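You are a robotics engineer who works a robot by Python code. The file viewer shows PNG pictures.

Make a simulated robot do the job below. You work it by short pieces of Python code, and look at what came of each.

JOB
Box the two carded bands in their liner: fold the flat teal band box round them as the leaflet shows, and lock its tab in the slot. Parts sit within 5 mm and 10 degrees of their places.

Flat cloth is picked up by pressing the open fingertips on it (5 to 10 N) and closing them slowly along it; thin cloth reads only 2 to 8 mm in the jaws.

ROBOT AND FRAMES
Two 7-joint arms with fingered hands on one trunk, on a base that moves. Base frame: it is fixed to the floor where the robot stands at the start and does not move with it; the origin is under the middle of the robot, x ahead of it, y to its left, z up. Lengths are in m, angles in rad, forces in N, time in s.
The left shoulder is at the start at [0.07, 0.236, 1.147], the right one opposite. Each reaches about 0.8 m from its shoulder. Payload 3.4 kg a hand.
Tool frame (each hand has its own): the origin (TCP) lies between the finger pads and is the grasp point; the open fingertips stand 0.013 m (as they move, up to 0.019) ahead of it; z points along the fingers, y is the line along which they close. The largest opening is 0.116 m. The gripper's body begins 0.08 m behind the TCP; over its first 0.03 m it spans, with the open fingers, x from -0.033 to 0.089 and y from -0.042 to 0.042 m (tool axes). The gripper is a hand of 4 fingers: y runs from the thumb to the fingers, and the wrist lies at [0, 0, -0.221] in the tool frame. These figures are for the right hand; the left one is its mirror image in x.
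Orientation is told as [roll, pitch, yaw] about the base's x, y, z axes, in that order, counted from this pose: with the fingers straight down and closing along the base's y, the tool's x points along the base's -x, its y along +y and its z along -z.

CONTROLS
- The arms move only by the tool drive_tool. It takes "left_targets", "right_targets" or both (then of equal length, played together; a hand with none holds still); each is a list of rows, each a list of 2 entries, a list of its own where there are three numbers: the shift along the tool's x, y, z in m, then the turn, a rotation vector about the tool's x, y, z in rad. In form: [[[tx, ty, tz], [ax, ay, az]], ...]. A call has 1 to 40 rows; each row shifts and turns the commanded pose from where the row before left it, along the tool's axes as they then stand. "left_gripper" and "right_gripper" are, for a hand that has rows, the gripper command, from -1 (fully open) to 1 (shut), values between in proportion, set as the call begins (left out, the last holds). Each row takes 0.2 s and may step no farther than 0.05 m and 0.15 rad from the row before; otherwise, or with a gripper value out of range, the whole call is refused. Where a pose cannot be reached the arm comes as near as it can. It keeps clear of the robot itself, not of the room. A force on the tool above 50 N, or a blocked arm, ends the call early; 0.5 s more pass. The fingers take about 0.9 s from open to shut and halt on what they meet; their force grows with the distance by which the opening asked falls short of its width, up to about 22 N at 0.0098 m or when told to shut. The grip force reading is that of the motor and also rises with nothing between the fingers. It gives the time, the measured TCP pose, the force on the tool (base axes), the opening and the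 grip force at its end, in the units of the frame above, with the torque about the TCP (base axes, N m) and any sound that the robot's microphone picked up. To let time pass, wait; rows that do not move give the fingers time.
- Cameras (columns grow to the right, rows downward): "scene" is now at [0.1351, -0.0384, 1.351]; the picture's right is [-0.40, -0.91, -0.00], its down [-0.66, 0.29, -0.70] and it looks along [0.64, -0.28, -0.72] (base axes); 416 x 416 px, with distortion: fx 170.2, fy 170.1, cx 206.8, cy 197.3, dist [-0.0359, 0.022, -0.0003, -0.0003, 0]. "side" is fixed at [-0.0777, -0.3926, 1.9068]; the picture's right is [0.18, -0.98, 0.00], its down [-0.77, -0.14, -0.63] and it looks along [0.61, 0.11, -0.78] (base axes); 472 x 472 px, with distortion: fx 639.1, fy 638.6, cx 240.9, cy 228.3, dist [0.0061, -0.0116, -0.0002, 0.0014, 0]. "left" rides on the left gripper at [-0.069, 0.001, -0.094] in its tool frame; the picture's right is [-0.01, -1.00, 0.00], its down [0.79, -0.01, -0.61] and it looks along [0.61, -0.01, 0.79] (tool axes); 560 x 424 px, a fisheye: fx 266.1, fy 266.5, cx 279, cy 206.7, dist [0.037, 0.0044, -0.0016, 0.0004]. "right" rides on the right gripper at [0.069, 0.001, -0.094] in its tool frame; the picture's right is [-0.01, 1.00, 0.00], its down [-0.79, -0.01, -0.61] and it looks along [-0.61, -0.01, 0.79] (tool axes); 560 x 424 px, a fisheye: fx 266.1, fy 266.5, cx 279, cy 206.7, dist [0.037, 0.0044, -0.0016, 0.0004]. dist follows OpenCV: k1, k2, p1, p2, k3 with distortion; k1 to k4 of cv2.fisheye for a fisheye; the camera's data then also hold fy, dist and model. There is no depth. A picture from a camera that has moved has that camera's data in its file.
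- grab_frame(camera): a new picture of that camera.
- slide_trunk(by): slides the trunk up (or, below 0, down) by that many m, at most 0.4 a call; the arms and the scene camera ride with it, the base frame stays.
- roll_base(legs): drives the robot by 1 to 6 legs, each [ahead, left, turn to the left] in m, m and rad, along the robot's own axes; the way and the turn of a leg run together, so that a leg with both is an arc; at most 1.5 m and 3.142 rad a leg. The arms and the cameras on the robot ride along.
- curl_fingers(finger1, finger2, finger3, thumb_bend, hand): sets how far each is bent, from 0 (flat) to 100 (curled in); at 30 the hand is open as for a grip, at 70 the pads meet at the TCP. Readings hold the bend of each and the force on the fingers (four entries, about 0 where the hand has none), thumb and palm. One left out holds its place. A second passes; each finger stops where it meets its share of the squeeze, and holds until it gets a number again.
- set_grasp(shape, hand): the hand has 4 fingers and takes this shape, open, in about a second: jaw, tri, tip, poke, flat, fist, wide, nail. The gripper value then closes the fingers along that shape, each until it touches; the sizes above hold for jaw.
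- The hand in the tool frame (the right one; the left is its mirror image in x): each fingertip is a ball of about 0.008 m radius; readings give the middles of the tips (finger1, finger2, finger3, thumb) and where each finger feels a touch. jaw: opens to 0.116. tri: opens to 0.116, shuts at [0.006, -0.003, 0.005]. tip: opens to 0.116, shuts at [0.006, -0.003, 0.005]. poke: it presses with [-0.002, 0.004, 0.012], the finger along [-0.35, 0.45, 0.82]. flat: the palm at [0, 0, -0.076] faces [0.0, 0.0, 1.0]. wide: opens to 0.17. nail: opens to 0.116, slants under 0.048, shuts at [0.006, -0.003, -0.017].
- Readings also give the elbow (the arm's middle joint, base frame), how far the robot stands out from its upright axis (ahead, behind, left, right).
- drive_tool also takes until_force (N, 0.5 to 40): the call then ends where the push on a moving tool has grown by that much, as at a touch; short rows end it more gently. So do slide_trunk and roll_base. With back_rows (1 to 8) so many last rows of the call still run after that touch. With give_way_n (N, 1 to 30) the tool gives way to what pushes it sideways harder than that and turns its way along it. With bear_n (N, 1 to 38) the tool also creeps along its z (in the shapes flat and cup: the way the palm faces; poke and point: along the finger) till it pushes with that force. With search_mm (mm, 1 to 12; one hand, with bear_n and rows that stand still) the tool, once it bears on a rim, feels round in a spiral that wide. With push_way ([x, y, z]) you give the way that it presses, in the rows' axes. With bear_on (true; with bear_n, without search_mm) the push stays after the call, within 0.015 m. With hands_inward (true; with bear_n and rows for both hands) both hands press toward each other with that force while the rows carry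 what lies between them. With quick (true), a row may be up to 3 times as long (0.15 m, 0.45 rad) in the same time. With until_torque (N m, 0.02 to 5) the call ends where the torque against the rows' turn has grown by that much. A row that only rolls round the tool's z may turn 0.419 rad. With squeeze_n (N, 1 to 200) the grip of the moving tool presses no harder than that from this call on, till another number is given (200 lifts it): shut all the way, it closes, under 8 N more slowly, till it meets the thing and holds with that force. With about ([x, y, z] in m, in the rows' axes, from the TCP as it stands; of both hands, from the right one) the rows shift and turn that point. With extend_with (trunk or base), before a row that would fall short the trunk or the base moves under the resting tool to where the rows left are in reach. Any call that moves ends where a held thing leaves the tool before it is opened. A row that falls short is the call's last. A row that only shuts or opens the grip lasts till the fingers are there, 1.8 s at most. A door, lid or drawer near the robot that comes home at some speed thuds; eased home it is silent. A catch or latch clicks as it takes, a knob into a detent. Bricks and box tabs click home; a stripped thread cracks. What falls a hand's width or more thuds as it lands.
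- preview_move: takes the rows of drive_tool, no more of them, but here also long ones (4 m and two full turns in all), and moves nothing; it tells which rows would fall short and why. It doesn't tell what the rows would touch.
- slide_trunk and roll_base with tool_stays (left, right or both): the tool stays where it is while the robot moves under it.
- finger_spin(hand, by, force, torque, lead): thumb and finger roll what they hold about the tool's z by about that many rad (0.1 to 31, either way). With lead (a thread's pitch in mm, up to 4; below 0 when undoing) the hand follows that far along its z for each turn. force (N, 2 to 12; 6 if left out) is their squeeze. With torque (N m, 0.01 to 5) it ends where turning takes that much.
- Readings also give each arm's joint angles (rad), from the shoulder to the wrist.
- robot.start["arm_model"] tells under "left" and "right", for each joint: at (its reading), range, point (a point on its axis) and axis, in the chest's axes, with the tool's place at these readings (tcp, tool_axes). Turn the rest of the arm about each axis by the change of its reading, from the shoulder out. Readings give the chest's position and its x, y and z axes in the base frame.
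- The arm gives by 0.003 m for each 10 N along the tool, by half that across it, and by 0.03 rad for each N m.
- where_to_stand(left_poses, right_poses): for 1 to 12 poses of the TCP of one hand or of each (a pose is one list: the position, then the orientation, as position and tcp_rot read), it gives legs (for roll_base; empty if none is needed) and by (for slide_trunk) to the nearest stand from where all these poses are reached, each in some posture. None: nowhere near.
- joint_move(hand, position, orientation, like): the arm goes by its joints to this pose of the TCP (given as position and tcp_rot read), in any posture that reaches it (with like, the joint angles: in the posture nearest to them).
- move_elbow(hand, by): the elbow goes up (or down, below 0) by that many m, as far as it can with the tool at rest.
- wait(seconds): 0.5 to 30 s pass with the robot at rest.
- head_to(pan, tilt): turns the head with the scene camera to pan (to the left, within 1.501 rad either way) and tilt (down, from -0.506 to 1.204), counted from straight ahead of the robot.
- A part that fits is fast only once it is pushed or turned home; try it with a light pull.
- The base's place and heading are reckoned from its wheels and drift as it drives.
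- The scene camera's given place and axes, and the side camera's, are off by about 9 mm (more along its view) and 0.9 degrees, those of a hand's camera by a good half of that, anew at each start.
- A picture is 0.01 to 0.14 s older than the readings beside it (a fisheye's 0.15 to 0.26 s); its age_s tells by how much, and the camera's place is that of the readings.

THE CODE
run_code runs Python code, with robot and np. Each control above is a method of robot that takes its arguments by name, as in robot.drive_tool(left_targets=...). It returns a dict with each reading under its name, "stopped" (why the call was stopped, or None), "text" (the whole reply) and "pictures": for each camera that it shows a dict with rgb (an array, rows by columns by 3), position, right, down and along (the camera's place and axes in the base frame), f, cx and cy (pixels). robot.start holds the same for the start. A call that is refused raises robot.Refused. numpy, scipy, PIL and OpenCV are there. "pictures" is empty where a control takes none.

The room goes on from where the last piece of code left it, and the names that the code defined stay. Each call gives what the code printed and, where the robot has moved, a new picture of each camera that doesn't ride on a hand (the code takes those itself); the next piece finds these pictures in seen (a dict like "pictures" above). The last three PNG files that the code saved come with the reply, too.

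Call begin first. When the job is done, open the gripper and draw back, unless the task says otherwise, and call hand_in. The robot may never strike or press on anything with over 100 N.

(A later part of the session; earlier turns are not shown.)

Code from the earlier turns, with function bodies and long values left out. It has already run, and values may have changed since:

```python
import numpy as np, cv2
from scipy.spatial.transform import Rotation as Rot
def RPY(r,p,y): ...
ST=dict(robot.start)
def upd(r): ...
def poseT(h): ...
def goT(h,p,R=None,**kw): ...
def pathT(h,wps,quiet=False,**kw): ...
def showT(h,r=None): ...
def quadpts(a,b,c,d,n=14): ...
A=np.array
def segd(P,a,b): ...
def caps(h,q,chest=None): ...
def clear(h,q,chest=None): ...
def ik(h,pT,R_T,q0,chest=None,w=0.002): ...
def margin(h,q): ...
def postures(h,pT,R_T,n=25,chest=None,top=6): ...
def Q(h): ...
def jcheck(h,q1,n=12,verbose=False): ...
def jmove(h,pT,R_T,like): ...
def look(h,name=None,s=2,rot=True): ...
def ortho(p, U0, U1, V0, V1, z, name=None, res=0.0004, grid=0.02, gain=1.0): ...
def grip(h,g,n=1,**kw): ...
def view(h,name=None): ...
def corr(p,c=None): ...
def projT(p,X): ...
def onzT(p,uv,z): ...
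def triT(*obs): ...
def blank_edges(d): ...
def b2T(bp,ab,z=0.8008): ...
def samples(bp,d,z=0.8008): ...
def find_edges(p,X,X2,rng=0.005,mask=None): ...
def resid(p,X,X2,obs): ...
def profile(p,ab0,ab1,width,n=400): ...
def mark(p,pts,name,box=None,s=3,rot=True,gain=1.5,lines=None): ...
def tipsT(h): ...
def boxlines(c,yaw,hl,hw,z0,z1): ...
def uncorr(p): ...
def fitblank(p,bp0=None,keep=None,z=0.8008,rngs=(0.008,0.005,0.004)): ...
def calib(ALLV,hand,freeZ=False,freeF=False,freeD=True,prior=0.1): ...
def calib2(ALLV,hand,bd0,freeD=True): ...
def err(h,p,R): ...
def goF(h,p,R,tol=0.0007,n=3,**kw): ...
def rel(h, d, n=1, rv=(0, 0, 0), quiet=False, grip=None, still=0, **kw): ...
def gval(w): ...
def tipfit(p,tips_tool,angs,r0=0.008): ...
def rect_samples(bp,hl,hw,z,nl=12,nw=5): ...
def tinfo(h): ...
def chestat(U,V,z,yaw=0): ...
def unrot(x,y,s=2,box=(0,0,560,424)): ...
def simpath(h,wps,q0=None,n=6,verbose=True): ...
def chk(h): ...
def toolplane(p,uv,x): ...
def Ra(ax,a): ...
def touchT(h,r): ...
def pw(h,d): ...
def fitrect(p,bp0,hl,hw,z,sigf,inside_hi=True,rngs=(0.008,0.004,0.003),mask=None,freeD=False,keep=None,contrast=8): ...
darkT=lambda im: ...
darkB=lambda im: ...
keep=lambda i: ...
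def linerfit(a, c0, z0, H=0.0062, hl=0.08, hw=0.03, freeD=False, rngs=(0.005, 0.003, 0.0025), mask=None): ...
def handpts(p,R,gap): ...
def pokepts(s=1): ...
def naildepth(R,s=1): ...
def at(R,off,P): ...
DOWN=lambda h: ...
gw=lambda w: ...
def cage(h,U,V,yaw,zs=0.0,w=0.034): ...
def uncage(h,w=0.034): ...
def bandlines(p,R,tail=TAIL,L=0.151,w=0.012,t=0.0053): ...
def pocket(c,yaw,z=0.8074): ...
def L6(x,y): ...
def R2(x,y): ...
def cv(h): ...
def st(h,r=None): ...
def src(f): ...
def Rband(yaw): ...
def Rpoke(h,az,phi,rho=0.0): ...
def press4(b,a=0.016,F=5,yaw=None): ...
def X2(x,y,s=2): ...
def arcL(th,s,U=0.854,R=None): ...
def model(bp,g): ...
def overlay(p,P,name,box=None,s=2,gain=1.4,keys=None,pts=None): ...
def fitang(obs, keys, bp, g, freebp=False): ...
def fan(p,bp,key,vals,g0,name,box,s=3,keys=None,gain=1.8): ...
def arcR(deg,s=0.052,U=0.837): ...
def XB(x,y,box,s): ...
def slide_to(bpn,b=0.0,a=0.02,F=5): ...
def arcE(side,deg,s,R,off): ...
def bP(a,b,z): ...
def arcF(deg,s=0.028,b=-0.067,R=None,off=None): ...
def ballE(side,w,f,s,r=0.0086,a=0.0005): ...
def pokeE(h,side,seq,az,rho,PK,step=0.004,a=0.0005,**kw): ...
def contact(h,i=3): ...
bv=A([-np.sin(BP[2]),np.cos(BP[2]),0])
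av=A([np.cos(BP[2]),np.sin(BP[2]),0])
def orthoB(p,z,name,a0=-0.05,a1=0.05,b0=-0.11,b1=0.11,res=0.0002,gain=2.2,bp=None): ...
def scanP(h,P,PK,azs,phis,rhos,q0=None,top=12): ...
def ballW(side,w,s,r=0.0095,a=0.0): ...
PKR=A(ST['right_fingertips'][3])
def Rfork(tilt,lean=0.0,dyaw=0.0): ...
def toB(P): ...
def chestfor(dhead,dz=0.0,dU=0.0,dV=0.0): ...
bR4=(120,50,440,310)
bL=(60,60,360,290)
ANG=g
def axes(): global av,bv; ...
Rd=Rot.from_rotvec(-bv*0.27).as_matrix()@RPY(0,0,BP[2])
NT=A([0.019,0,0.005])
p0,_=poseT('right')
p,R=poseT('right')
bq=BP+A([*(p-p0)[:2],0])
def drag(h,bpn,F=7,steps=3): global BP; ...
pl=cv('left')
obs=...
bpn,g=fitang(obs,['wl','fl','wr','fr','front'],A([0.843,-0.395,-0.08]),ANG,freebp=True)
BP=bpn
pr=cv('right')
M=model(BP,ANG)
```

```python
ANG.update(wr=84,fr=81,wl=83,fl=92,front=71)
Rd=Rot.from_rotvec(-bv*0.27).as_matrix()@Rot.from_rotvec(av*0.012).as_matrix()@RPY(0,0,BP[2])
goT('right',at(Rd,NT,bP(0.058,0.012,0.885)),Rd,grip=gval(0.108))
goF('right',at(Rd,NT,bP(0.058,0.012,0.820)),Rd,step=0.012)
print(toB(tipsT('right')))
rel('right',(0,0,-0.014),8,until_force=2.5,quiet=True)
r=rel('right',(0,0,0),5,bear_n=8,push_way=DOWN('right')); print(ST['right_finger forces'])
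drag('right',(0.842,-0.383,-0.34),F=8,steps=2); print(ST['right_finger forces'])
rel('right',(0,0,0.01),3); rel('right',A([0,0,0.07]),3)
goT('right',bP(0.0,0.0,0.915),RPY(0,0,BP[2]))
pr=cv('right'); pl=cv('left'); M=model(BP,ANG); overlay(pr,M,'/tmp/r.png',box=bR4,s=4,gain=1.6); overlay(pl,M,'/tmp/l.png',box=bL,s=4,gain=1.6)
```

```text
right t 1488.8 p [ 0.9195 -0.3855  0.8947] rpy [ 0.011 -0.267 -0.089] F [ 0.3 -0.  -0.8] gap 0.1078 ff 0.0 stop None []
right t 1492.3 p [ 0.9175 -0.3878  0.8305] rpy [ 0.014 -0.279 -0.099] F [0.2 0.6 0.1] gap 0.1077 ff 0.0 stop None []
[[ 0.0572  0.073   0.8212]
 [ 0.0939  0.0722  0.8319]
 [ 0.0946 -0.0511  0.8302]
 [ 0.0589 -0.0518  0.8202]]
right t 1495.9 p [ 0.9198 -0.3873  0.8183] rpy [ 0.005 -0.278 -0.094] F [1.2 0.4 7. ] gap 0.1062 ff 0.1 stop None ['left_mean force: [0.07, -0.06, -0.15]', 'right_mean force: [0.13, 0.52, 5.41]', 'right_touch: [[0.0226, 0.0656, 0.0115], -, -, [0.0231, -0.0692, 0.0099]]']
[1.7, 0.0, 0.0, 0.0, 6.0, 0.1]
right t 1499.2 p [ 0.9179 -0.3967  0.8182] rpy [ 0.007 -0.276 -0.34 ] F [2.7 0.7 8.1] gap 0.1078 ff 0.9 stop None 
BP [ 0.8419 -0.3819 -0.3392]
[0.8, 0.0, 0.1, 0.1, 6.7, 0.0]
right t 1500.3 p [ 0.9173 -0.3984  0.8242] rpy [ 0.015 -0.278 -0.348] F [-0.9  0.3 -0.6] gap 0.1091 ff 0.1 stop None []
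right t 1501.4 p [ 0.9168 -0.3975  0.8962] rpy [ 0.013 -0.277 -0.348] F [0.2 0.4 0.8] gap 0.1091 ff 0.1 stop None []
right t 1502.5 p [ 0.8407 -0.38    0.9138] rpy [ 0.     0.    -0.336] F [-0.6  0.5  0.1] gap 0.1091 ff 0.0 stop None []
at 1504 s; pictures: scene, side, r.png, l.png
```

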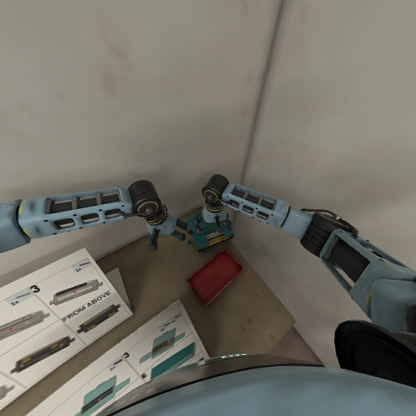

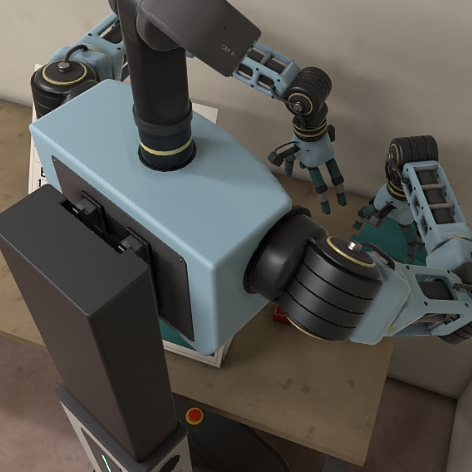

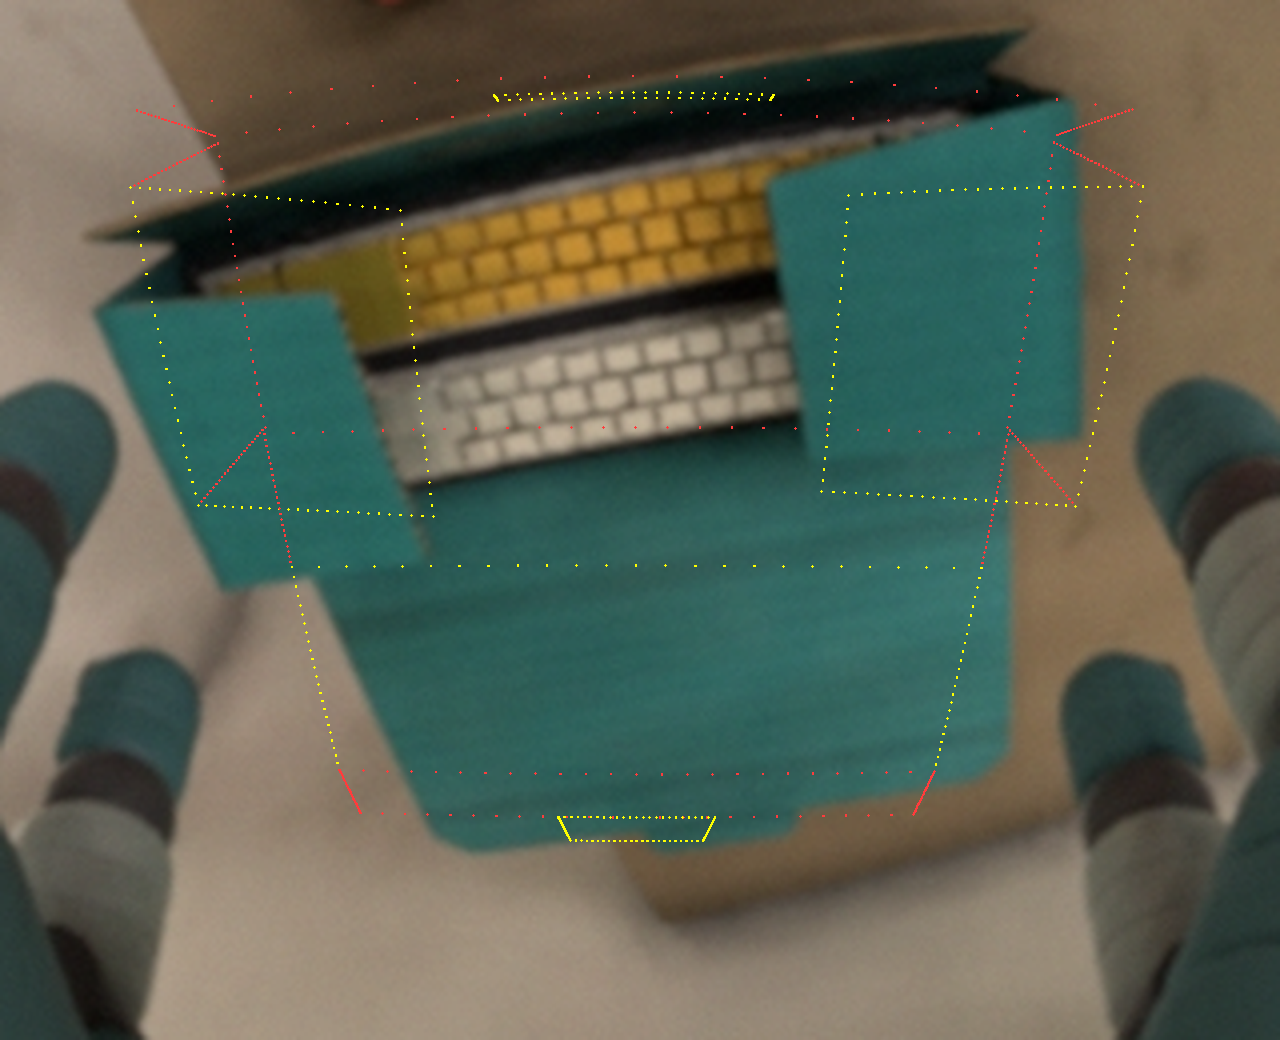

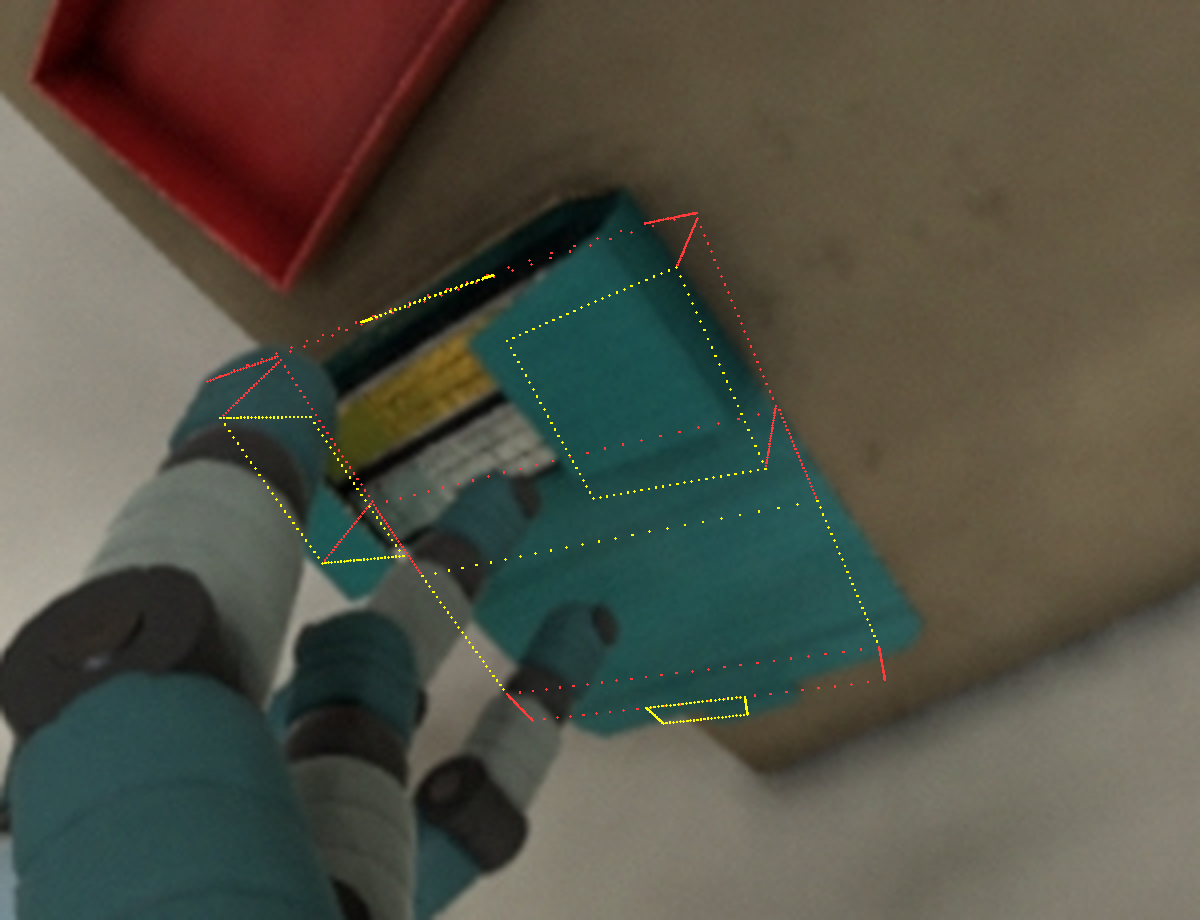

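```python
obs=[(pr,XB(85,236,bR4,4),'front',1),(pr,XB(1030,29,bR4,4),'front',2),(pr,XB(95,313,bR4,4),'wr',1),(pr,XB(225,592,bR4,4),'wr',2),(pr,XB(333,293,bR4,4),'fr',1),(pr,XB(428,560,bR4,4),'fr',2),
     (pr,XB(1070,98,bR4,4),'wl',1),(pr,XB(768,182,bR4,4),'fl',1),(pr,XB(1082,438,bR4,4),'wl',2),(pr,XB(792,835,bR4,4),'tab',2),
     (pl,XB(625,188,bL,4),'front',3),(pl,XB(560,197,bL,4),'front',2),(pl,XB(470,340,bL,4),'fl',1),(pl,XB(355,600,bL,4),'wr',2)]
bpn,g=fitang(obs,['wl','fl','wr','fr','front'],A([0.843,-0.39,-0.13]),ANG,freebp=True); BP=bpn; ANG=g; axes()
Rd=Rot.from_rotvec(-bv*0.27).as_matrix()@Rot.from_rotvec(-av*0.02).as_matrix()@RPY(0,0,BP[2])
goT('right',at(Rd,NT,bP(0.058,0.012,0.885)),Rd,grip=gval(0.108))
goF('right',at(Rd,NT,bP(0.058,0.012,0.820)),Rd,step=0.012)
print(toB(tipsT('right')))
rel('right',(0,0,-0.014),8,until_force=2.5,quiet=True)
for k in range(4):
    r=rel('right',(0,0,0),5,bear_n=8,push_way=DOWN('right'),quiet=True); ff=ST['right_finger forces']; print(ff)
    d=ff[0]-ff[4]
    if abs(d)<1.5: break
    rel('right',(0,0,0),2,rv=av*(0.004*d),bear_n=8,push_way=DOWN('right'),quiet=True)
drag('right',(0.842,-0.383,-0.33),F=8,steps=2); print(ST['right_finger forces'])
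rel('right',(0,0,0.01),3); rel('right',A([0,0,0.07]),3)
goT('right',bP(0.0,0.0,0.915),RPY(0,0,BP[2]))
pr=cv('right'); pl=cv('left'); M=model(BP,ANG); overlay(pr,M,'/tmp/r.png',box=bR4,s=4,gain=1.6); overlay(pl,M,'/tmp/l.png',box=bL,s=4,gain=1.6)
```

```text
{'wl': 80.6, 'fl': 95.5, 'wr': 84.4, 'fr': 81.1, 'front': 70.1} [ 0.8431 -0.3909 -0.1334] res px [-0.9  0.9  1.3 -1.6 -0.5  0.1 -0.5  0.3 -0.4 -1.6  1.2  1.6  0.8  0.9 -0.2 -1.6 -0.1  0.5 -0.5 -0.5  0.7  0.7  0.   1.1 -0.8  0.7  0.2  1.6]
right t 1504.7 p [ 0.9189 -0.3913  0.8956] rpy [-0.02  -0.263 -0.131] F [-0.  -0.3  0. ] gap 0.1092 ff 0.1 stop None []
right t 1508.2 p [ 0.9198 -0.3895  0.8301] rpy [-0.021 -0.272 -0.139] F [ 0.1 -0.1 -1.3] gap 0.1092 ff 0.0 stop None []
[[ 0.0589  0.0736  0.8191]
 [ 0.096   0.0738  0.829 ]
 [ 0.0949 -0.0509  0.8311]
 [ 0.0592 -0.0494  0.8223]]
[7.4, 0.1, 0.0, 0.0, 0.1, 0.0]
[2.2, 0.0, 0.1, 0.1, 6.7, 0.1]
[7.6, 0.0, 0.0, 0.0, 1.0, 0.0]
[0.7, 0.0, 0.1, 0.0, 8.1, 0.0]
right t 1523.3 p [ 0.9178 -0.3943  0.8172] rpy [-0.013 -0.263 -0.334] F [-0.   1.8  8.6] gap 0.1089 ff 0.0 stop None 
BP [ 0.8401 -0.3817 -0.3292]
[6.7, 0.0, 0.0, 0.0, 3.8, 0.0]
right t 1524.4 p [ 0.9185 -0.396   0.8241] rpy [-0.013 -0.269 -0.339] F [ 0.1 -0.8 -0.3] gap 0.1082 ff 0.1 stop None []
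right t 1525.6 p [ 0.9195 -0.3968  0.8918] rpy [-0.013 -0.269 -0.339] F [-0.4 -0.9  0. ] gap 0.1081 ff 0.1 stop None []
right t 1526.7 p [ 0.8403 -0.3819  0.9179] rpy [ 0.002 -0.003 -0.332] F [0.7 0.1 0.1] gap 0.1081 ff 0.0 stop None []
at 1528 s; pictures: scene, side, r.png, l.png
```

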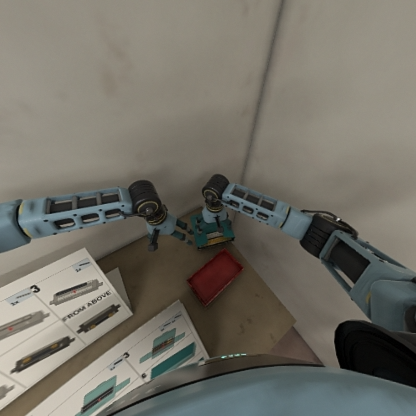

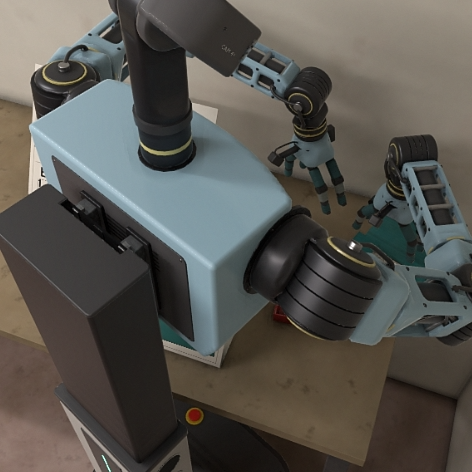

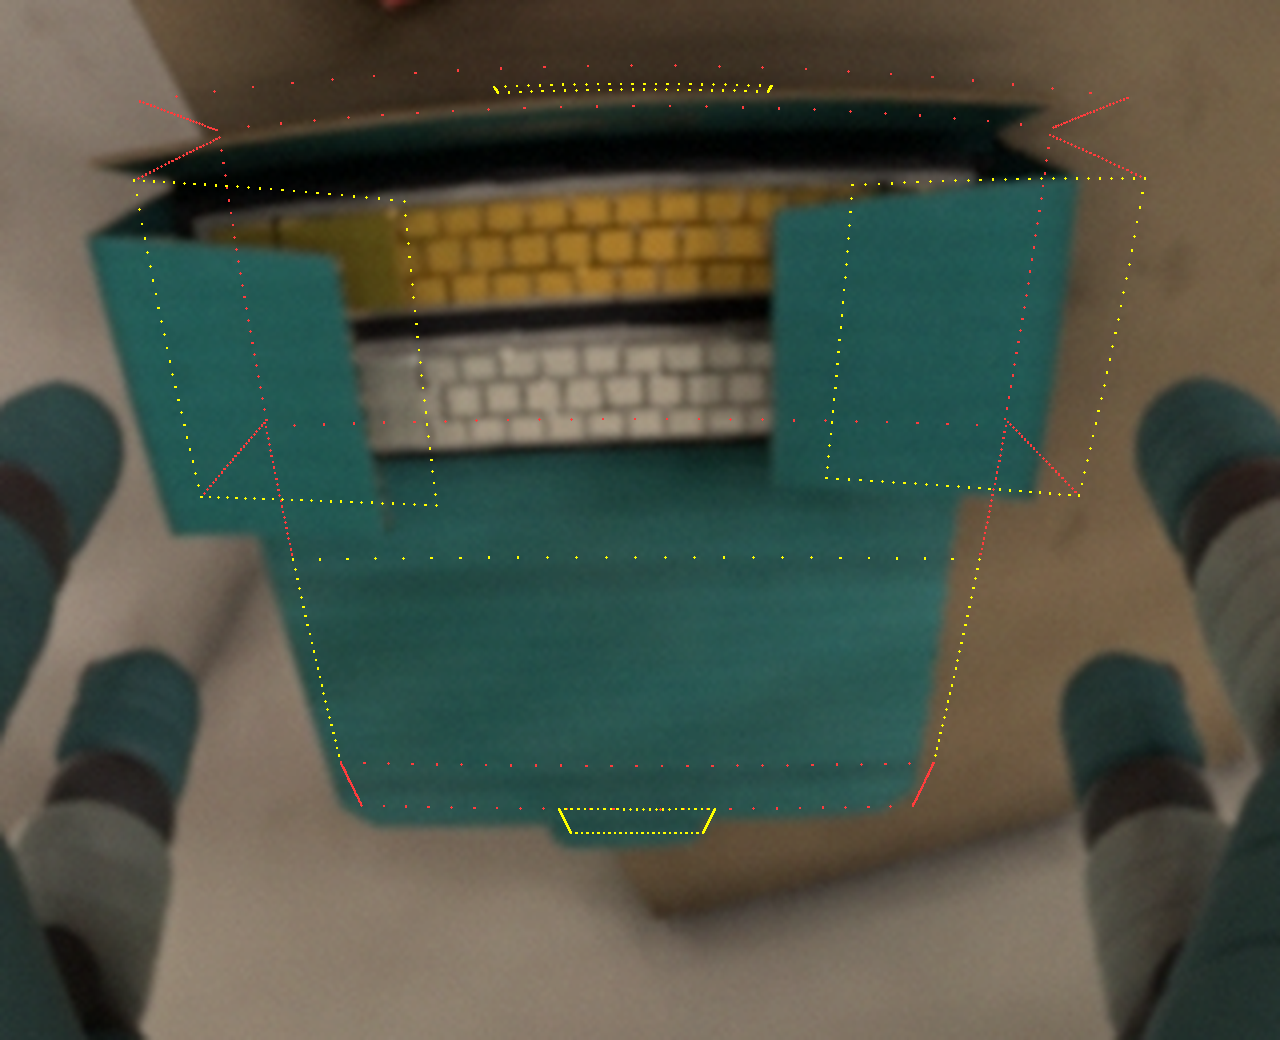

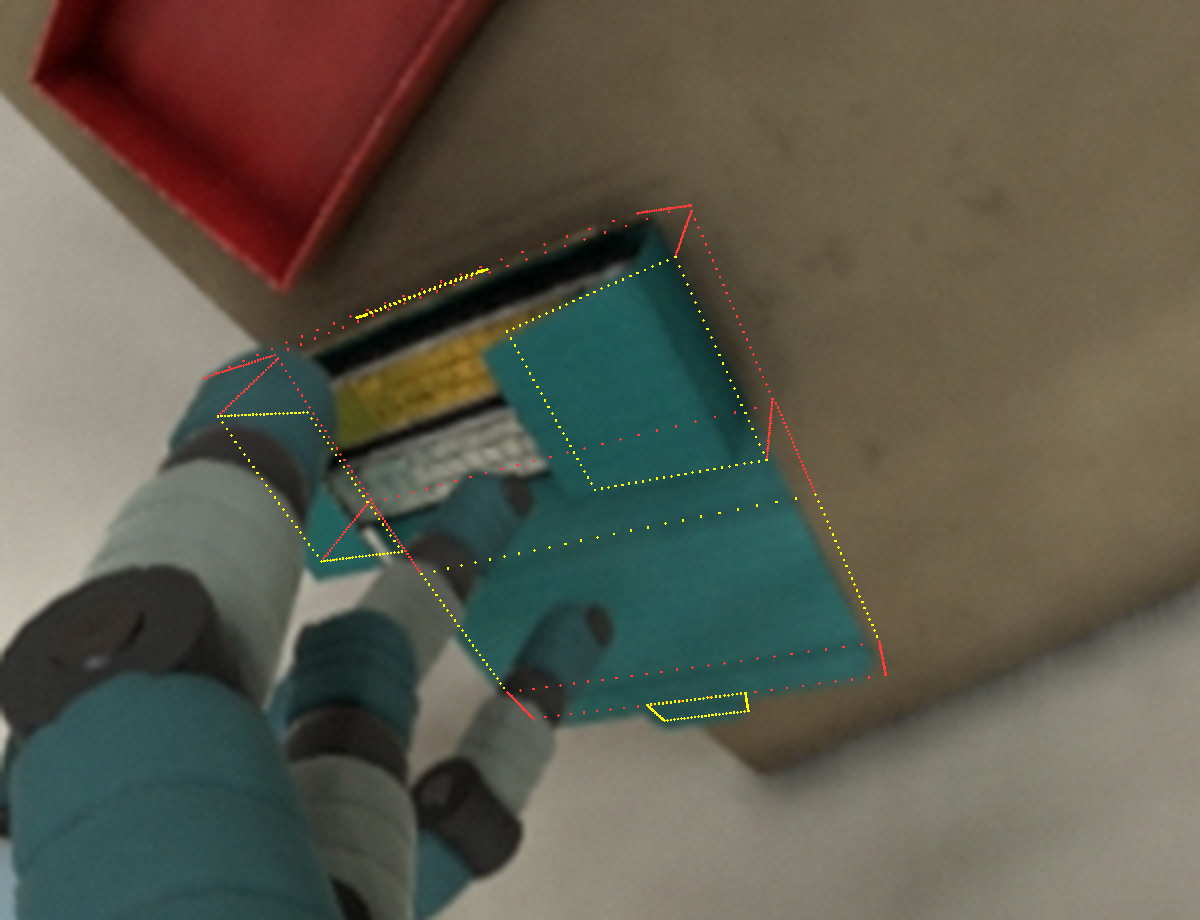

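```python
obs=[(pr,XB(90,162,bR4,4),'front',1),(pr,XB(1055,104,bR4,4),'front',2),(pr,XB(90,237,bR4,4),'wr',1),(pr,XB(173,534,bR4,4),'wr',2),(pr,XB(337,258,bR4,4),'fr',1),(pr,XB(388,533,bR4,4),'fr',2),
     (pr,XB(1077,180,bR4,4),'wl',1),(pr,XB(777,212,bR4,4),'fl',1),(pr,XB(1032,500,bR4,4),'wl',2),(pr,XB(772,487,bR4,4),'fl',2),(pr,XB(697,846,bR4,4),'tab',2),(pr,XB(560,847,bR4,4),'tab',1),
     (pl,XB(652,218,bL,4),'front',3),(pl,XB(483,352,bL,4),'fl',1),(pl,XB(315,580,bL,4),'wr',2)]
bpn,g=fitang(obs,['wl','fl','wr','fr','front'],A([0.843,-0.39,-0.27]),ANG,freebp=True); BP=bpn; ANG=g; axes()
def lidpt(back,lid,s,b,r=0.0095):
    t1=np.radians(back); t2=np.radians(back+lid)
    a=0.0337+0.0353*np.cos(t1)+s*np.cos(t2)+r*np.sin(t2); z=0.8007+0.0353*np.sin(t1)+s*np.sin(t2)-r*np.cos(t2)
    return bP(a,b,z)
Rp0=Rpoke('right',1.25,0.98,-0.38)
def Rlean(l): return Rot.from_rotvec(-bv*l).as_matrix()@Rp0
print('tips rel thumb (abz)',(toB(BP[[0,1,2]]*A([1,1,0])+(A([[0.0191,0.0112,-0.0174],[-0.0189,0.0126,-0.0188],[-0.0189,-0.0127,-0.0171],[0.019,0.055,-0.033],[-0.019,0.055,-0.033]])-PKR)@Rp0.T)).round(3))
w=[(at(Rp0,PKR,bP(0.06,-0.12,0.90)),Rp0),(at(Rp0,PKR,bP(0.09,-0.11,0.80)),Rp0),(at(Rp0,PKR,bP(0.09,-0.079,0.783)),Rp0)]
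for bk,ld,s,l in ((20,5,0.021,0),(45,8,0.02,0.25),(70,10,0.019,0.55),(88,14,0.018,0.8)):
    w.append((at(Rlean(l),PKR,lidpt(bk,ld,s,-0.079)),Rlean(l)))
simpath('right',w)
RLh=RPY(0,0,np.pi+BP[2])
simpath('left',[(bP(-0.006,0.134,0.90),RLh),(bP(-0.006,0.134,0.843),RLh)])
```

```text
{'wl': 81.5, 'fl': 96.6, 'wr': 84.3, 'fr': 80.8, 'front': 70.7} [ 0.8419 -0.3931 -0.2854] res px [-0.8  0.3  1.  -0.3 -0.9  0.2 -0.2  0.8 -0.1 -2.2  0.7  1.9  0.5  0.2 -0.3 -2.1  0.3  0.5 -0.1  1.1 -1.3 -0.7  0.4 -0.1  1.   1.3 -0.5 -0.   1.1
  1.1]
tips rel thumb (abz) [[-0.025 -0.015  0.013]
 [-0.005  0.012  0.031]
 [ 0.016 -0.003  0.028]
 [-0.063  0.006  0.03 ]
 [-0.041  0.032  0.047]]
[ 0.8639 -0.5269  0.9055] 0.0 [ 0.75  0.78 -0.92  1.27 -1.75  1.1   0.84] 0.91 (np.float64(0.085), 'wrist-rwall') worst (np.float64(0.085), 'wrist-rwall')
[ 0.8955 -0.5257  0.8055] 0.0 [ 0.82  0.41 -0.93  0.59 -1.72  0.96  0.46] 0.55 (np.float64(0.044), 'cam-table') worst (np.float64(0.044), 'cam-table')
[ 0.9043 -0.496   0.7885] 0.0 [ 0.82  0.32 -0.94  0.52 -1.73  0.91  0.46] 0.48 (np.float64(0.027), 'cam-table') worst (np.float64(0.027), 'cam-table')
[ 0.9042 -0.496   0.8185] 0.0 [ 0.79  0.44 -0.96  0.77 -1.78  0.96  0.63] 0.74 (np.float64(0.058), 'cam-table') worst (np.float64(0.027), 'cam-table')
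[ 0.8917 -0.4923  0.8409] 0.0 [ 0.6   0.68 -0.94  1.23 -1.89  0.71  0.78] 0.97 (np.float64(0.062), 'cam-table') worst (np.float64(0.027), 'cam-table')
[ 0.8714 -0.4863  0.855 ] 0.0 [ 0.36  0.81 -0.87  1.48 -2.13  0.35  0.89] 0.73 (np.float64(0.051), 'cam-table') worst (np.float64(0.027), 'cam-table')
[ 0.8533 -0.481   0.8585] 0.0 [ 0.13  0.79 -0.73  1.53 -2.34  0.06  0.86] 0.52 (np.float64(0.033), 'cam-table') worst (np.float64(0.027), 'cam-table')
[ 0.8739 -0.2629  0.9   ] 0.0 [ 1.32  0.15 -1.82  1.23 -1.72  1.22  2.78] 0.23 (np.float64(0.077), 'wrist-wall') worst (np.float64(0.077), 'wrist-wall')
[ 0.8739 -0.2629  0.843 ] 0.0 [ 1.2   0.07 -1.86  1.05 -1.76  1.13  2.71] 0.29 (np.float64(0.072), 'fore-leaflet') worst (np.float64(0.072), 'fore-leaflet')
at 1528 s; pictures: none, as the robot has not moved
```

```python
goT('right',bP(0.02,-0.10,0.95),Rot.from_rotvec(-bv*0.3).as_matrix()@Rot.from_rotvec(av*0.2).as_matrix()@RPY(0,0,BP[2]))
upd(robot.curl_fingers(finger1=0,finger2=0,finger3=10,thumb_bend=70,hand='right')); upd(robot.wait(seconds=0.6))
print(ST['right_fingertips'],ST['right_bend'])
pr=cv('right'); pl=cv('left')
overlay(pr,M,'/tmp/r.png',s=2,gain=1.6,keys=[],pts=tipsT('right')); overlay(pl,M,'/tmp/l.png',s=2,gain=1.6,keys=[],pts=tipsT('right'))
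```

```text
right t 1529.4 p [ 0.8284 -0.4964  0.9491] rpy [ 0.195 -0.303 -0.283] F [ 0.7 -0.4 -0.1] gap 0.1081 ff 0.0 stop None []
[[0.0197, 0.0921, -0.011], [-0.0194, 0.0922, -0.0128], [-0.0192, -0.0842, -0.0048], [0.0177, -0.0076, 0.0045]] [0.0, 0.0, 10.0, 70.0]
at 1532 s; pictures: scene, side, r.png, l.png
```

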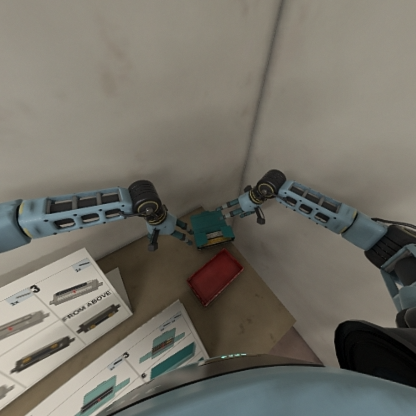

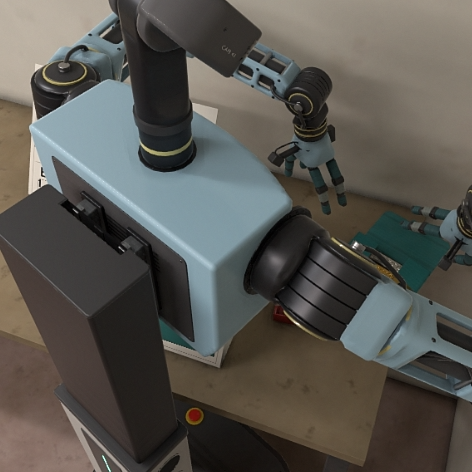

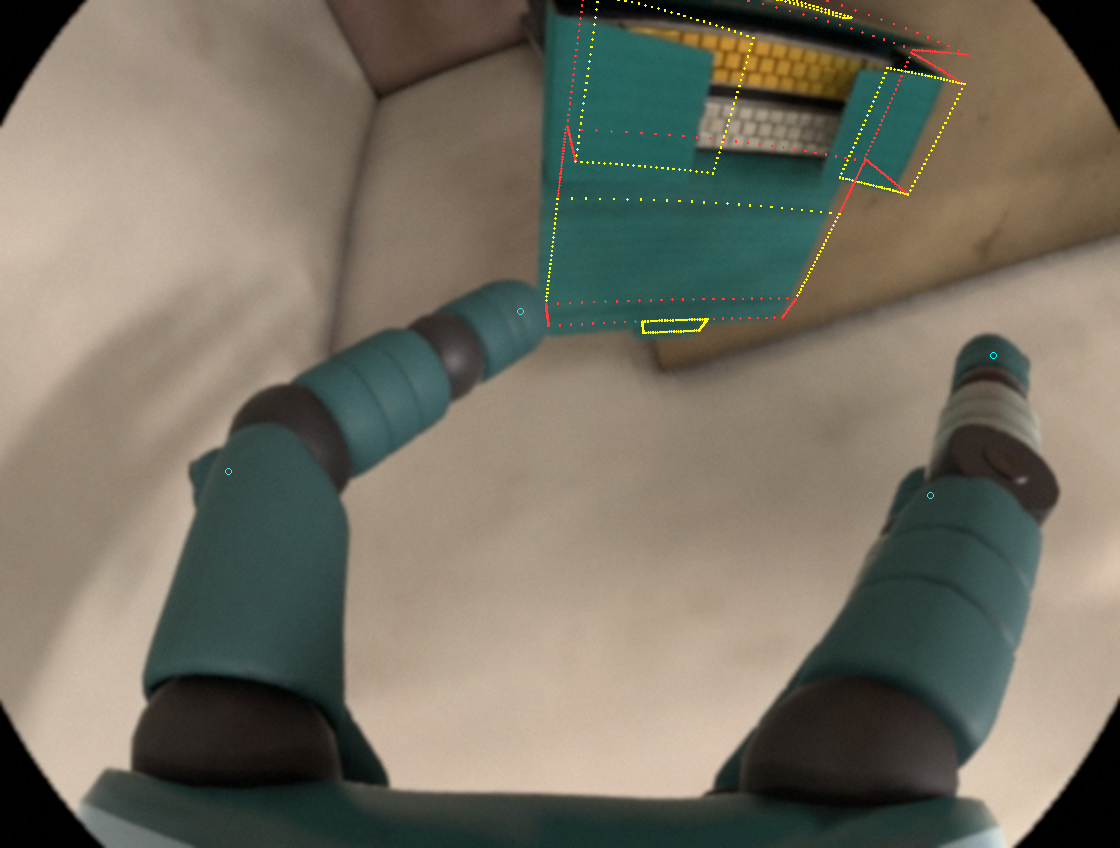

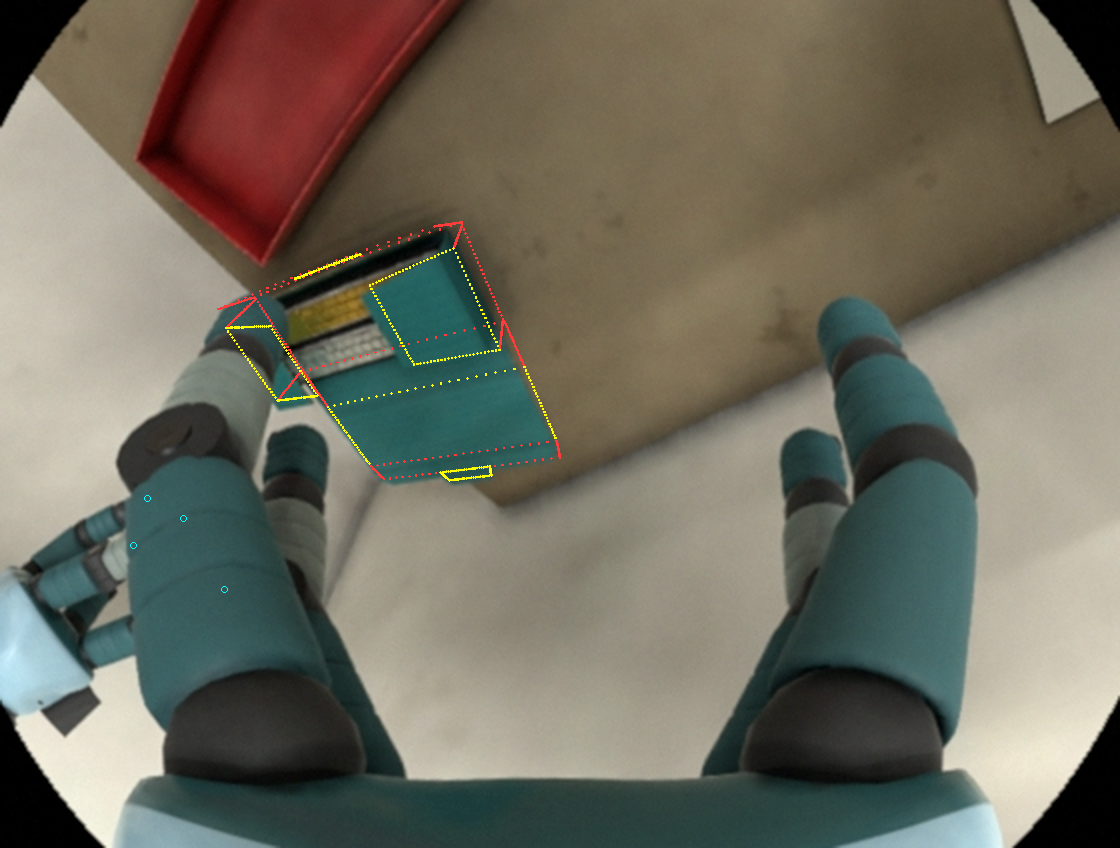

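```python
HK=A([0.0177,-0.0076,0.0045])
def Rhook(tilt,dyaw,lean): return Rot.from_rotvec(-bv*lean).as_matrix()@Rot.from_rotvec([0,0,dyaw]).as_matrix()@Rot.from_rotvec(av*tilt).as_matrix()@RPY(0,0,BP[2])
HOOKL={'f1':[(0.0197,0.092,-0.011),(0.019,0.062,-0.05),(0.019,0.03,-0.085)],'f2':[(-0.0194,0.092,-0.012),(-0.019,0.062,-0.05),(-0.019,0.03,-0.085)],
       'f3':[(-0.019,-0.084,-0.005),(-0.019,-0.06,-0.048),(-0.019,-0.03,-0.085)],'thb':[(0.019,-0.042,-0.034),(0.019,-0.03,-0.085)],'palm':[(0.02,0.028,-0.09),(-0.02,0.028,-0.09),(-0.02,-0.028,-0.09),(0.02,-0.028,-0.09)],'cam':[(0.05,0,-0.1),(0.078,0,-0.1)]}
def panelpts(M,n=25):
    out={}
    for k,P in M.items():
        if k=='slot': continue
        u,v=np.meshgrid(np.linspace(0,1,n),np.linspace(0,1,n*2)); u=u.reshape(-1,1); v=v.reshape(-1,1)
        out[k]=(P[0]*(1-u)+P[1]*u)*(1-v)+(P[3]*(1-u)+P[2]*u)*v
    return out
def handclear(p,R,links,M,rad=0.0105,skip=()):
    PP=panelpts(M); res=[]
    for n,L in links.items():
        L=p+A(L)@R.T; S=np.vstack([L[i]+(L[i+1]-L[i])*np.linspace(0,1,10)[:,None] for i in range(len(L)-1)])
        best=(9,'')
        for k,P in PP.items():
            d=np.sqrt(((S[:,None]-P[None])**2).sum(2)).min()-(0.016 if n in('palm','cam') else rad)
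            if d<best[0]: best=(round(float(d),3),k)
        res.append((best[0],n,best[1]))
    return sorted(res)[:3]
arc=[(0,0,0.021,0.35,0,0.42),(15,4,0.021,0.35,0.05,0.42),(30,6,0.02,0.38,0.15,0.42),(50,8,0.02,0.42,0.35,0.45),(70,10,0.019,0.45,0.5,0.48),(88,13,0.019,0.48,0.58,0.5)]
w=[]
R=Rhook(0.35,0,0.42); w+= [(at(R,HK,bP(0.09,-0.105,0.83)),R),(at(R,HK,bP(0.09,-0.10,0.786)),R),(at(R,HK,bP(0.09,-0.077,0.784)),R)]
for p,R in w: print(handclear(p,R,HOOKL,model(BP,ANG)))
for bk,ld,s,t,dy,l in arc:
    R=Rhook(t,dy,l); p=at(R,HK,lidpt(bk,ld,s,-0.076)); w.append((p,R)); g=dict(ANG); g.update(back=bk,lid=ld)
    print(bk,handclear(p,R,HOOKL,model(BP,g)))
simpath('right',w)
```

```text
[(0.04, 'f1', 'fr'), (0.064, 'cam', 'fr'), (0.072, 'thb', 'fr')]
[(0.018, 'f1', 'back'), (0.031, 'palm', 'wr'), (0.032, 'cam', 'fr')]
[(0.011, 'cam', 'fr'), (0.016, 'f1', 'back'), (0.024, 'palm', 'fr')]
0 [(0.015, 'cam', 'wr'), (0.022, 'f1', 'fr'), (0.031, 'palm', 'fr')]
15 [(0.028, 'f1', 'lid'), (0.031, 'cam', 'wr'), (0.032, 'f2', 'lid')]
30 [(0.026, 'f2', 'lid'), (0.031, 'thb', 'lid'), (0.032, 'f1', 'fr')]
50 [(0.024, 'f2', 'lid'), (0.028, 'thb', 'lid'), (0.033, 'palm', 'flap')]
70 [(0.018, 'f2', 'tab'), (0.021, 'palm', 'flap'), (0.029, 'thb', 'lid')]
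88 [(-0.003, 'f2', 'tab'), (0.02, 'f1', 'flap'), (0.02, 'palm', 'flap')]
[ 0.9131 -0.5176  0.8435] 0.0 [ 0.7   0.56 -0.88  1.01 -1.9   0.85  1.55] 0.96 (np.float64(0.081), 'cam-table') worst (np.float64(0.081), 'cam-table')
[ 0.9145 -0.5128  0.7995] 0.0 [ 0.7   0.44 -0.87  0.78 -1.85  0.77  1.39] 0.74 (np.float64(0.037), 'cam-table') worst (np.float64(0.037), 'cam-table')
[ 0.921  -0.4908  0.7975] 0.0 [ 0.7   0.41 -0.9   0.8  -1.9   0.75  1.46] 0.77 (np.float64(0.035), 'cam-table') worst (np.float64(0.035), 'cam-table')
[ 0.9213 -0.4898  0.8047] 0.0 [ 0.69  0.43 -0.9   0.85 -1.92  0.77  1.5 ] 0.82 (np.float64(0.042), 'cam-table') worst (np.float64(0.035), 'cam-table')
[ 0.922  -0.4891  0.821 ] 0.0 [ 0.71  0.47 -0.91  0.92 -1.93  0.81  1.51] 0.87 (np.float64(0.059), 'cam-table') worst (np.float64(0.035), 'cam-table')
[ 0.9172 -0.4861  0.8356] 0.0 [ 0.72  0.5  -0.92  0.97 -1.9   0.88  1.43] 0.9 (np.float64(0.074), 'cam-table') worst (np.float64(0.035), 'cam-table')
[ 0.9054 -0.4797  0.8526] 0.0 [ 0.74  0.55 -0.93  1.06 -1.87  0.97  1.28] 0.95 (np.float64(0.092), 'cam-table') worst (np.float64(0.035), 'cam-table')
[ 0.8882 -0.4726  0.8636] 0.0 [ 0.73  0.61 -0.95  1.18 -1.87  1.02  1.2 ] 0.99 (np.float64(0.105), 'cam-table') worst (np.float64(0.035), 'cam-table')
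[ 0.8702 -0.4665  0.8689] 0.0 [ 0.7   0.67 -0.96  1.28 -1.86  1.05  1.17] 0.96 (np.float64(0.111), 'cam-table') worst (np.float64(0.035), 'cam-table')
at 1532 s; pictures: none, as the robot has not moved
```

```python
RLh=RPY(0,0,np.pi+BP[2])
goT('left',bP(-0.003,0.134,0.90),RLh,grip=-1)
goF('left',bP(-0.003,0.134,0.856),RLh,step=0.01)
print(toB(tipsT('left')))
rel('left',(0,0,-0.018),9,until_force=2.5)
r=rel('left',(0,0,0),5,bear_n=7,bear_on=True,push_way=DOWN('left')); print(ST['left_finger forces'],toB(tipsT('left')))
R=Rhook(0.35,0,0.30)
goT('right',at(R,HK,bP(0.095,-0.108,0.86)),R)
goT('right',at(R,HK,bP(0.095,-0.105,0.80)),R,step=0.015)
goF('right',at(R,HK,bP(0.095,-0.100,0.785)),R,step=0.01)
print(toB(tipsT('right')))
pr=cv('right'); pl=cv('left'); g=dict(ANG); g.update(wl=88,fl=116); M=model(BP,g)
overlay(pr,M,'/tmp/r.png',s=2,gain=1.6); overlay(pl,M,'/tmp/l.png',s=2,gain=1.6,pts=tipsT('right'))
```

```text
left t 1534.0 p [ 0.875  -0.263   0.8996] rpy [-0.002  0.     2.859] F [-0.3  0.6  0.7] gap 0.1157 ff 0.0 stop None []
left t 1537.7 p [ 0.8767 -0.2636  0.8557] rpy [0.    0.    2.858] F [ 0.5 -0.2  0. ] gap 0.1157 ff 0.0 stop None []
[[-0.0215  0.068   0.8513]
 [ 0.0164  0.0683  0.8507]
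 [ 0.0154  0.1999  0.8514]
 [-0.0215  0.2001  0.8508]]
left t 1540.3 p [ 0.8785 -0.2648  0.8392] rpy [0.004 0.003 2.857] F [-0.4 -0.4  1.8] gap 0.1156 ff 0.2 stop stopped in row 9 (left hand): the force on the tool changed by as much as was asked; the commanded pose now lies on the row's line, as far along as the tool got ['left_touch: [[-0.0185, 0.0641, 0.0112], [0.0191, 0.0635, 0.0109], -, -]', "stopped in row 9 (left hand): the force on the tool changed by as much as was asked; the commanded pose now lies on the row's line, as far along as the tool got"]
left t 1541.5 p [ 0.8791 -0.2641  0.8383] rpy [ 0.005 -0.002  2.851] F [0.9 0.3 5.7] gap 0.1156 ff 0.1 stop None ['left_mean force: [-0.08, -0.27, 3.66]', 'left_still pressing with: 7', 'left_touch: [[-0.0186, 0.0638, 0.0102], [0.0191, 0.0644, 0.0101], -, -]', 'right_mean force: [-0.21, 0.17, -0.08]']
[2.4, 3.5, 0.0, 0.0, 0.0, 0.0] [[-0.0202  0.0676  0.8335]
 [ 0.0178  0.067   0.835 ]
 [ 0.0182  0.1999  0.8336]
 [-0.0187  0.2004  0.8331]]
right t 1543.3 p [ 0.9202 -0.5178  0.8736] rpy [ 0.347 -0.297 -0.284] F [-0.6  0.3 -0.4] gap 0.0869 ff 0.2 stop None ['left_still pressing with: 7', 'left_touch: [[-0.0196, 0.0642, 0.0104], [0.0192, 0.0626, 0.0108], -, -]']
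right t 1545.7 p [ 0.9198 -0.5202  0.8069] rpy [ 0.35  -0.307 -0.285] F [0.3 0.3 0.8] gap 0.0869 ff 0.1 stop None ['left_still pressing with: 7', 'left_touch: [[-0.0196, 0.0641, 0.0098], [0.0191, 0.0636, 0.0097], -, -]']
right t 1549.0 p [ 0.9193 -0.5142  0.7962] rpy [ 0.348 -0.3   -0.289] F [0.  0.5 0. ] gap 0.0869 ff 0.0 stop None ['left_still pressing with: 7', 'left_touch: [[-0.0191, 0.0627, 0.0102], [0.0191, 0.0638, 0.0109], -, -]']
[[ 0.0775 -0.0114  0.8303]
 [ 0.1135 -0.0122  0.8422]
 [ 0.1335 -0.1752  0.7788]
 [ 0.0934 -0.0999  0.7845]]
at 1550 s; pictures: scene, side, r.png, l.png
```

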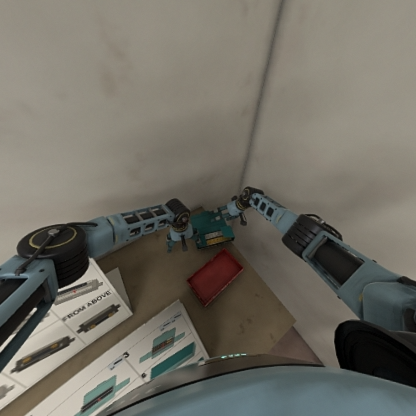

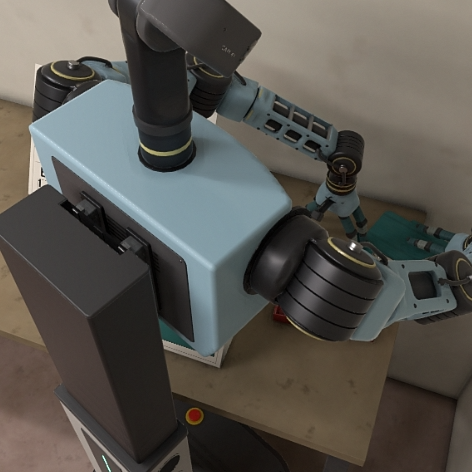

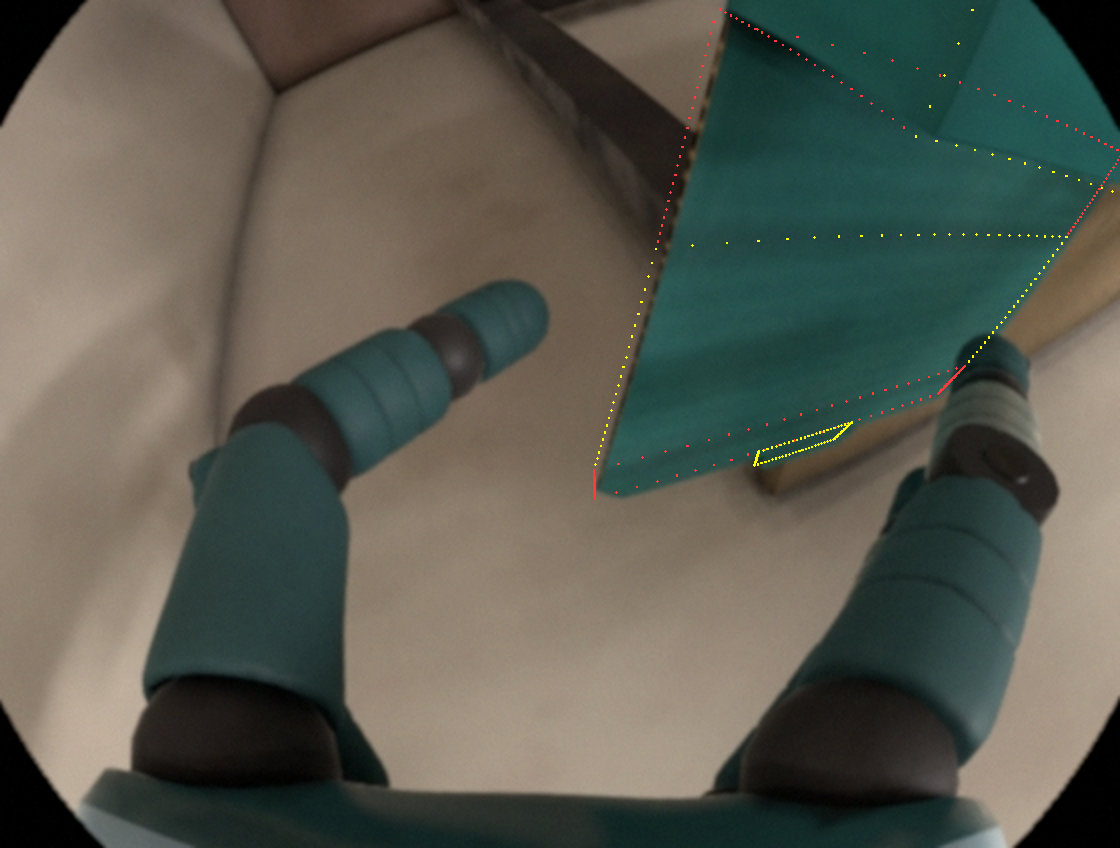

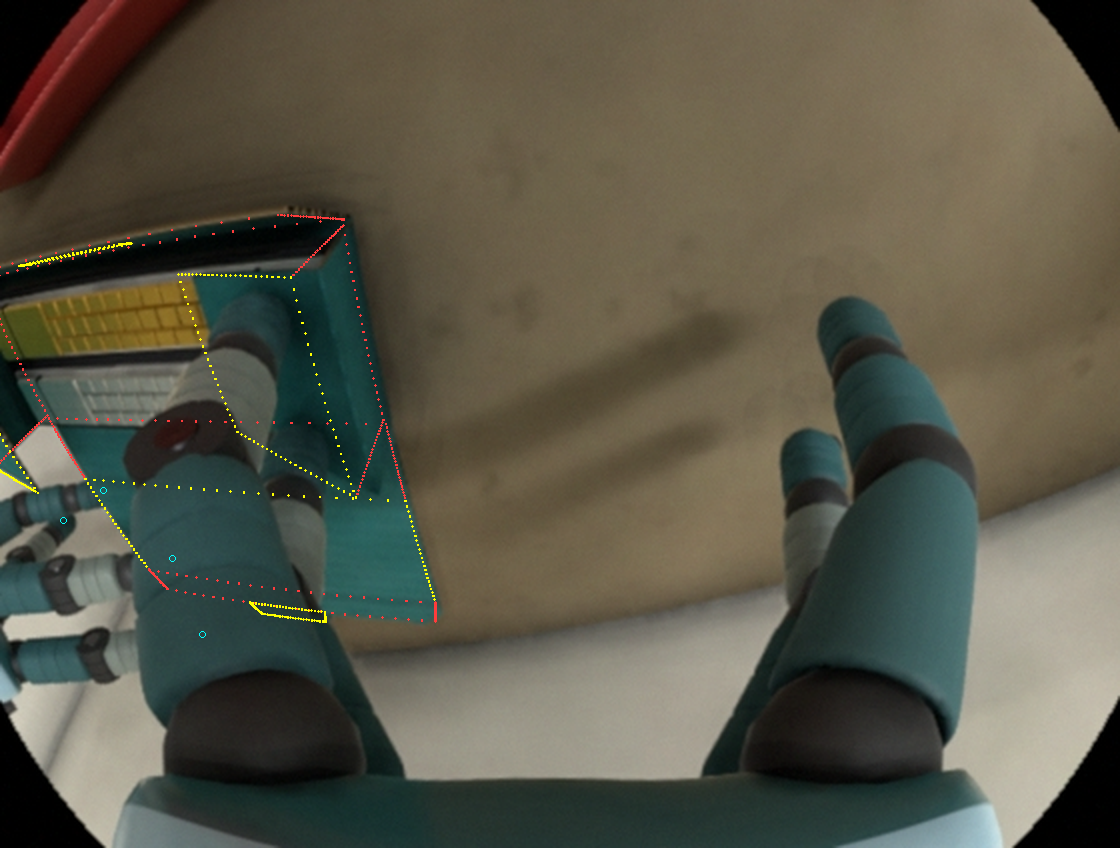

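```python
goT('right',at(R,HK,bP(0.095,-0.073,0.782)),R,step=0.004)
print(toB(tipsT('right'))[3])
arc=[(0,0,0.026,0.35,0,0.30),(15,4,0.026,0.35,0.05,0.34),(30,7,0.025,0.38,0.17,0.40),(48,10,0.024,0.42,0.36,0.47)]
w=[]
for bk,ld,s,t,dy,l in arc:
    R=Rhook(t,dy,l); w.append((at(R,HK,lidpt(bk,ld,s,-0.073,r=0.011)),R))
pathT('right',w,step=0.004,astep=0.04); st('right'); contact('right')
pr=cv('right'); pl=cv('left'); g.update(back=48,lid=10,wl=78,fl=126); M=model(BP,g)
overlay(pr,M,'/tmp/r.png',s=2,gain=1.6); overlay(pl,M,'/tmp/l.png',s=2,gain=1.6)
```

```text
right t 1552.3 p [ 0.9282 -0.4895  0.7934] rpy [ 0.346 -0.3   -0.281] F [-0.7 -0.6 -0.9] gap 0.0869 ff 0.0 stop None ['left_still pressing with: 7', 'left_touch: [[-0.0189, 0.0638, 0.0106], [0.019, 0.0642, 0.011], -, -]']
[ 0.0951 -0.0739  0.7817]
right t 1557.5 p [ 0.9111 -0.4783  0.8556] rpy [ 0.244 -0.445  0.108] F [-0.8 -1.3 -0.9] gap 0.08 ff 0.7 stop None ['left_still pressing with: 7', 'left_touch: [[-0.0185, 0.0641, 0.0099], [0.0197, 0.0632, 0.0099], -, -]', 'right_touch: [-, -, -, [0.024, -0.0048, -0.011]]']
right p [ 0.9113 -0.4789  0.8565] meanF [0.35 0.27 0.03] gap 0.0918 ff 0.3 fingerF [0.1, 0.0, 0.0, 0.0, 0.3, 0.0] touch None
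ball abz [ 0.085  -0.0786  0.844 ] normal abz [-0.81 -0.04  0.58] touch [ 0.0698 -0.0794  0.8547]
at 1559 s; pictures: scene, side, r.png, l.png
```

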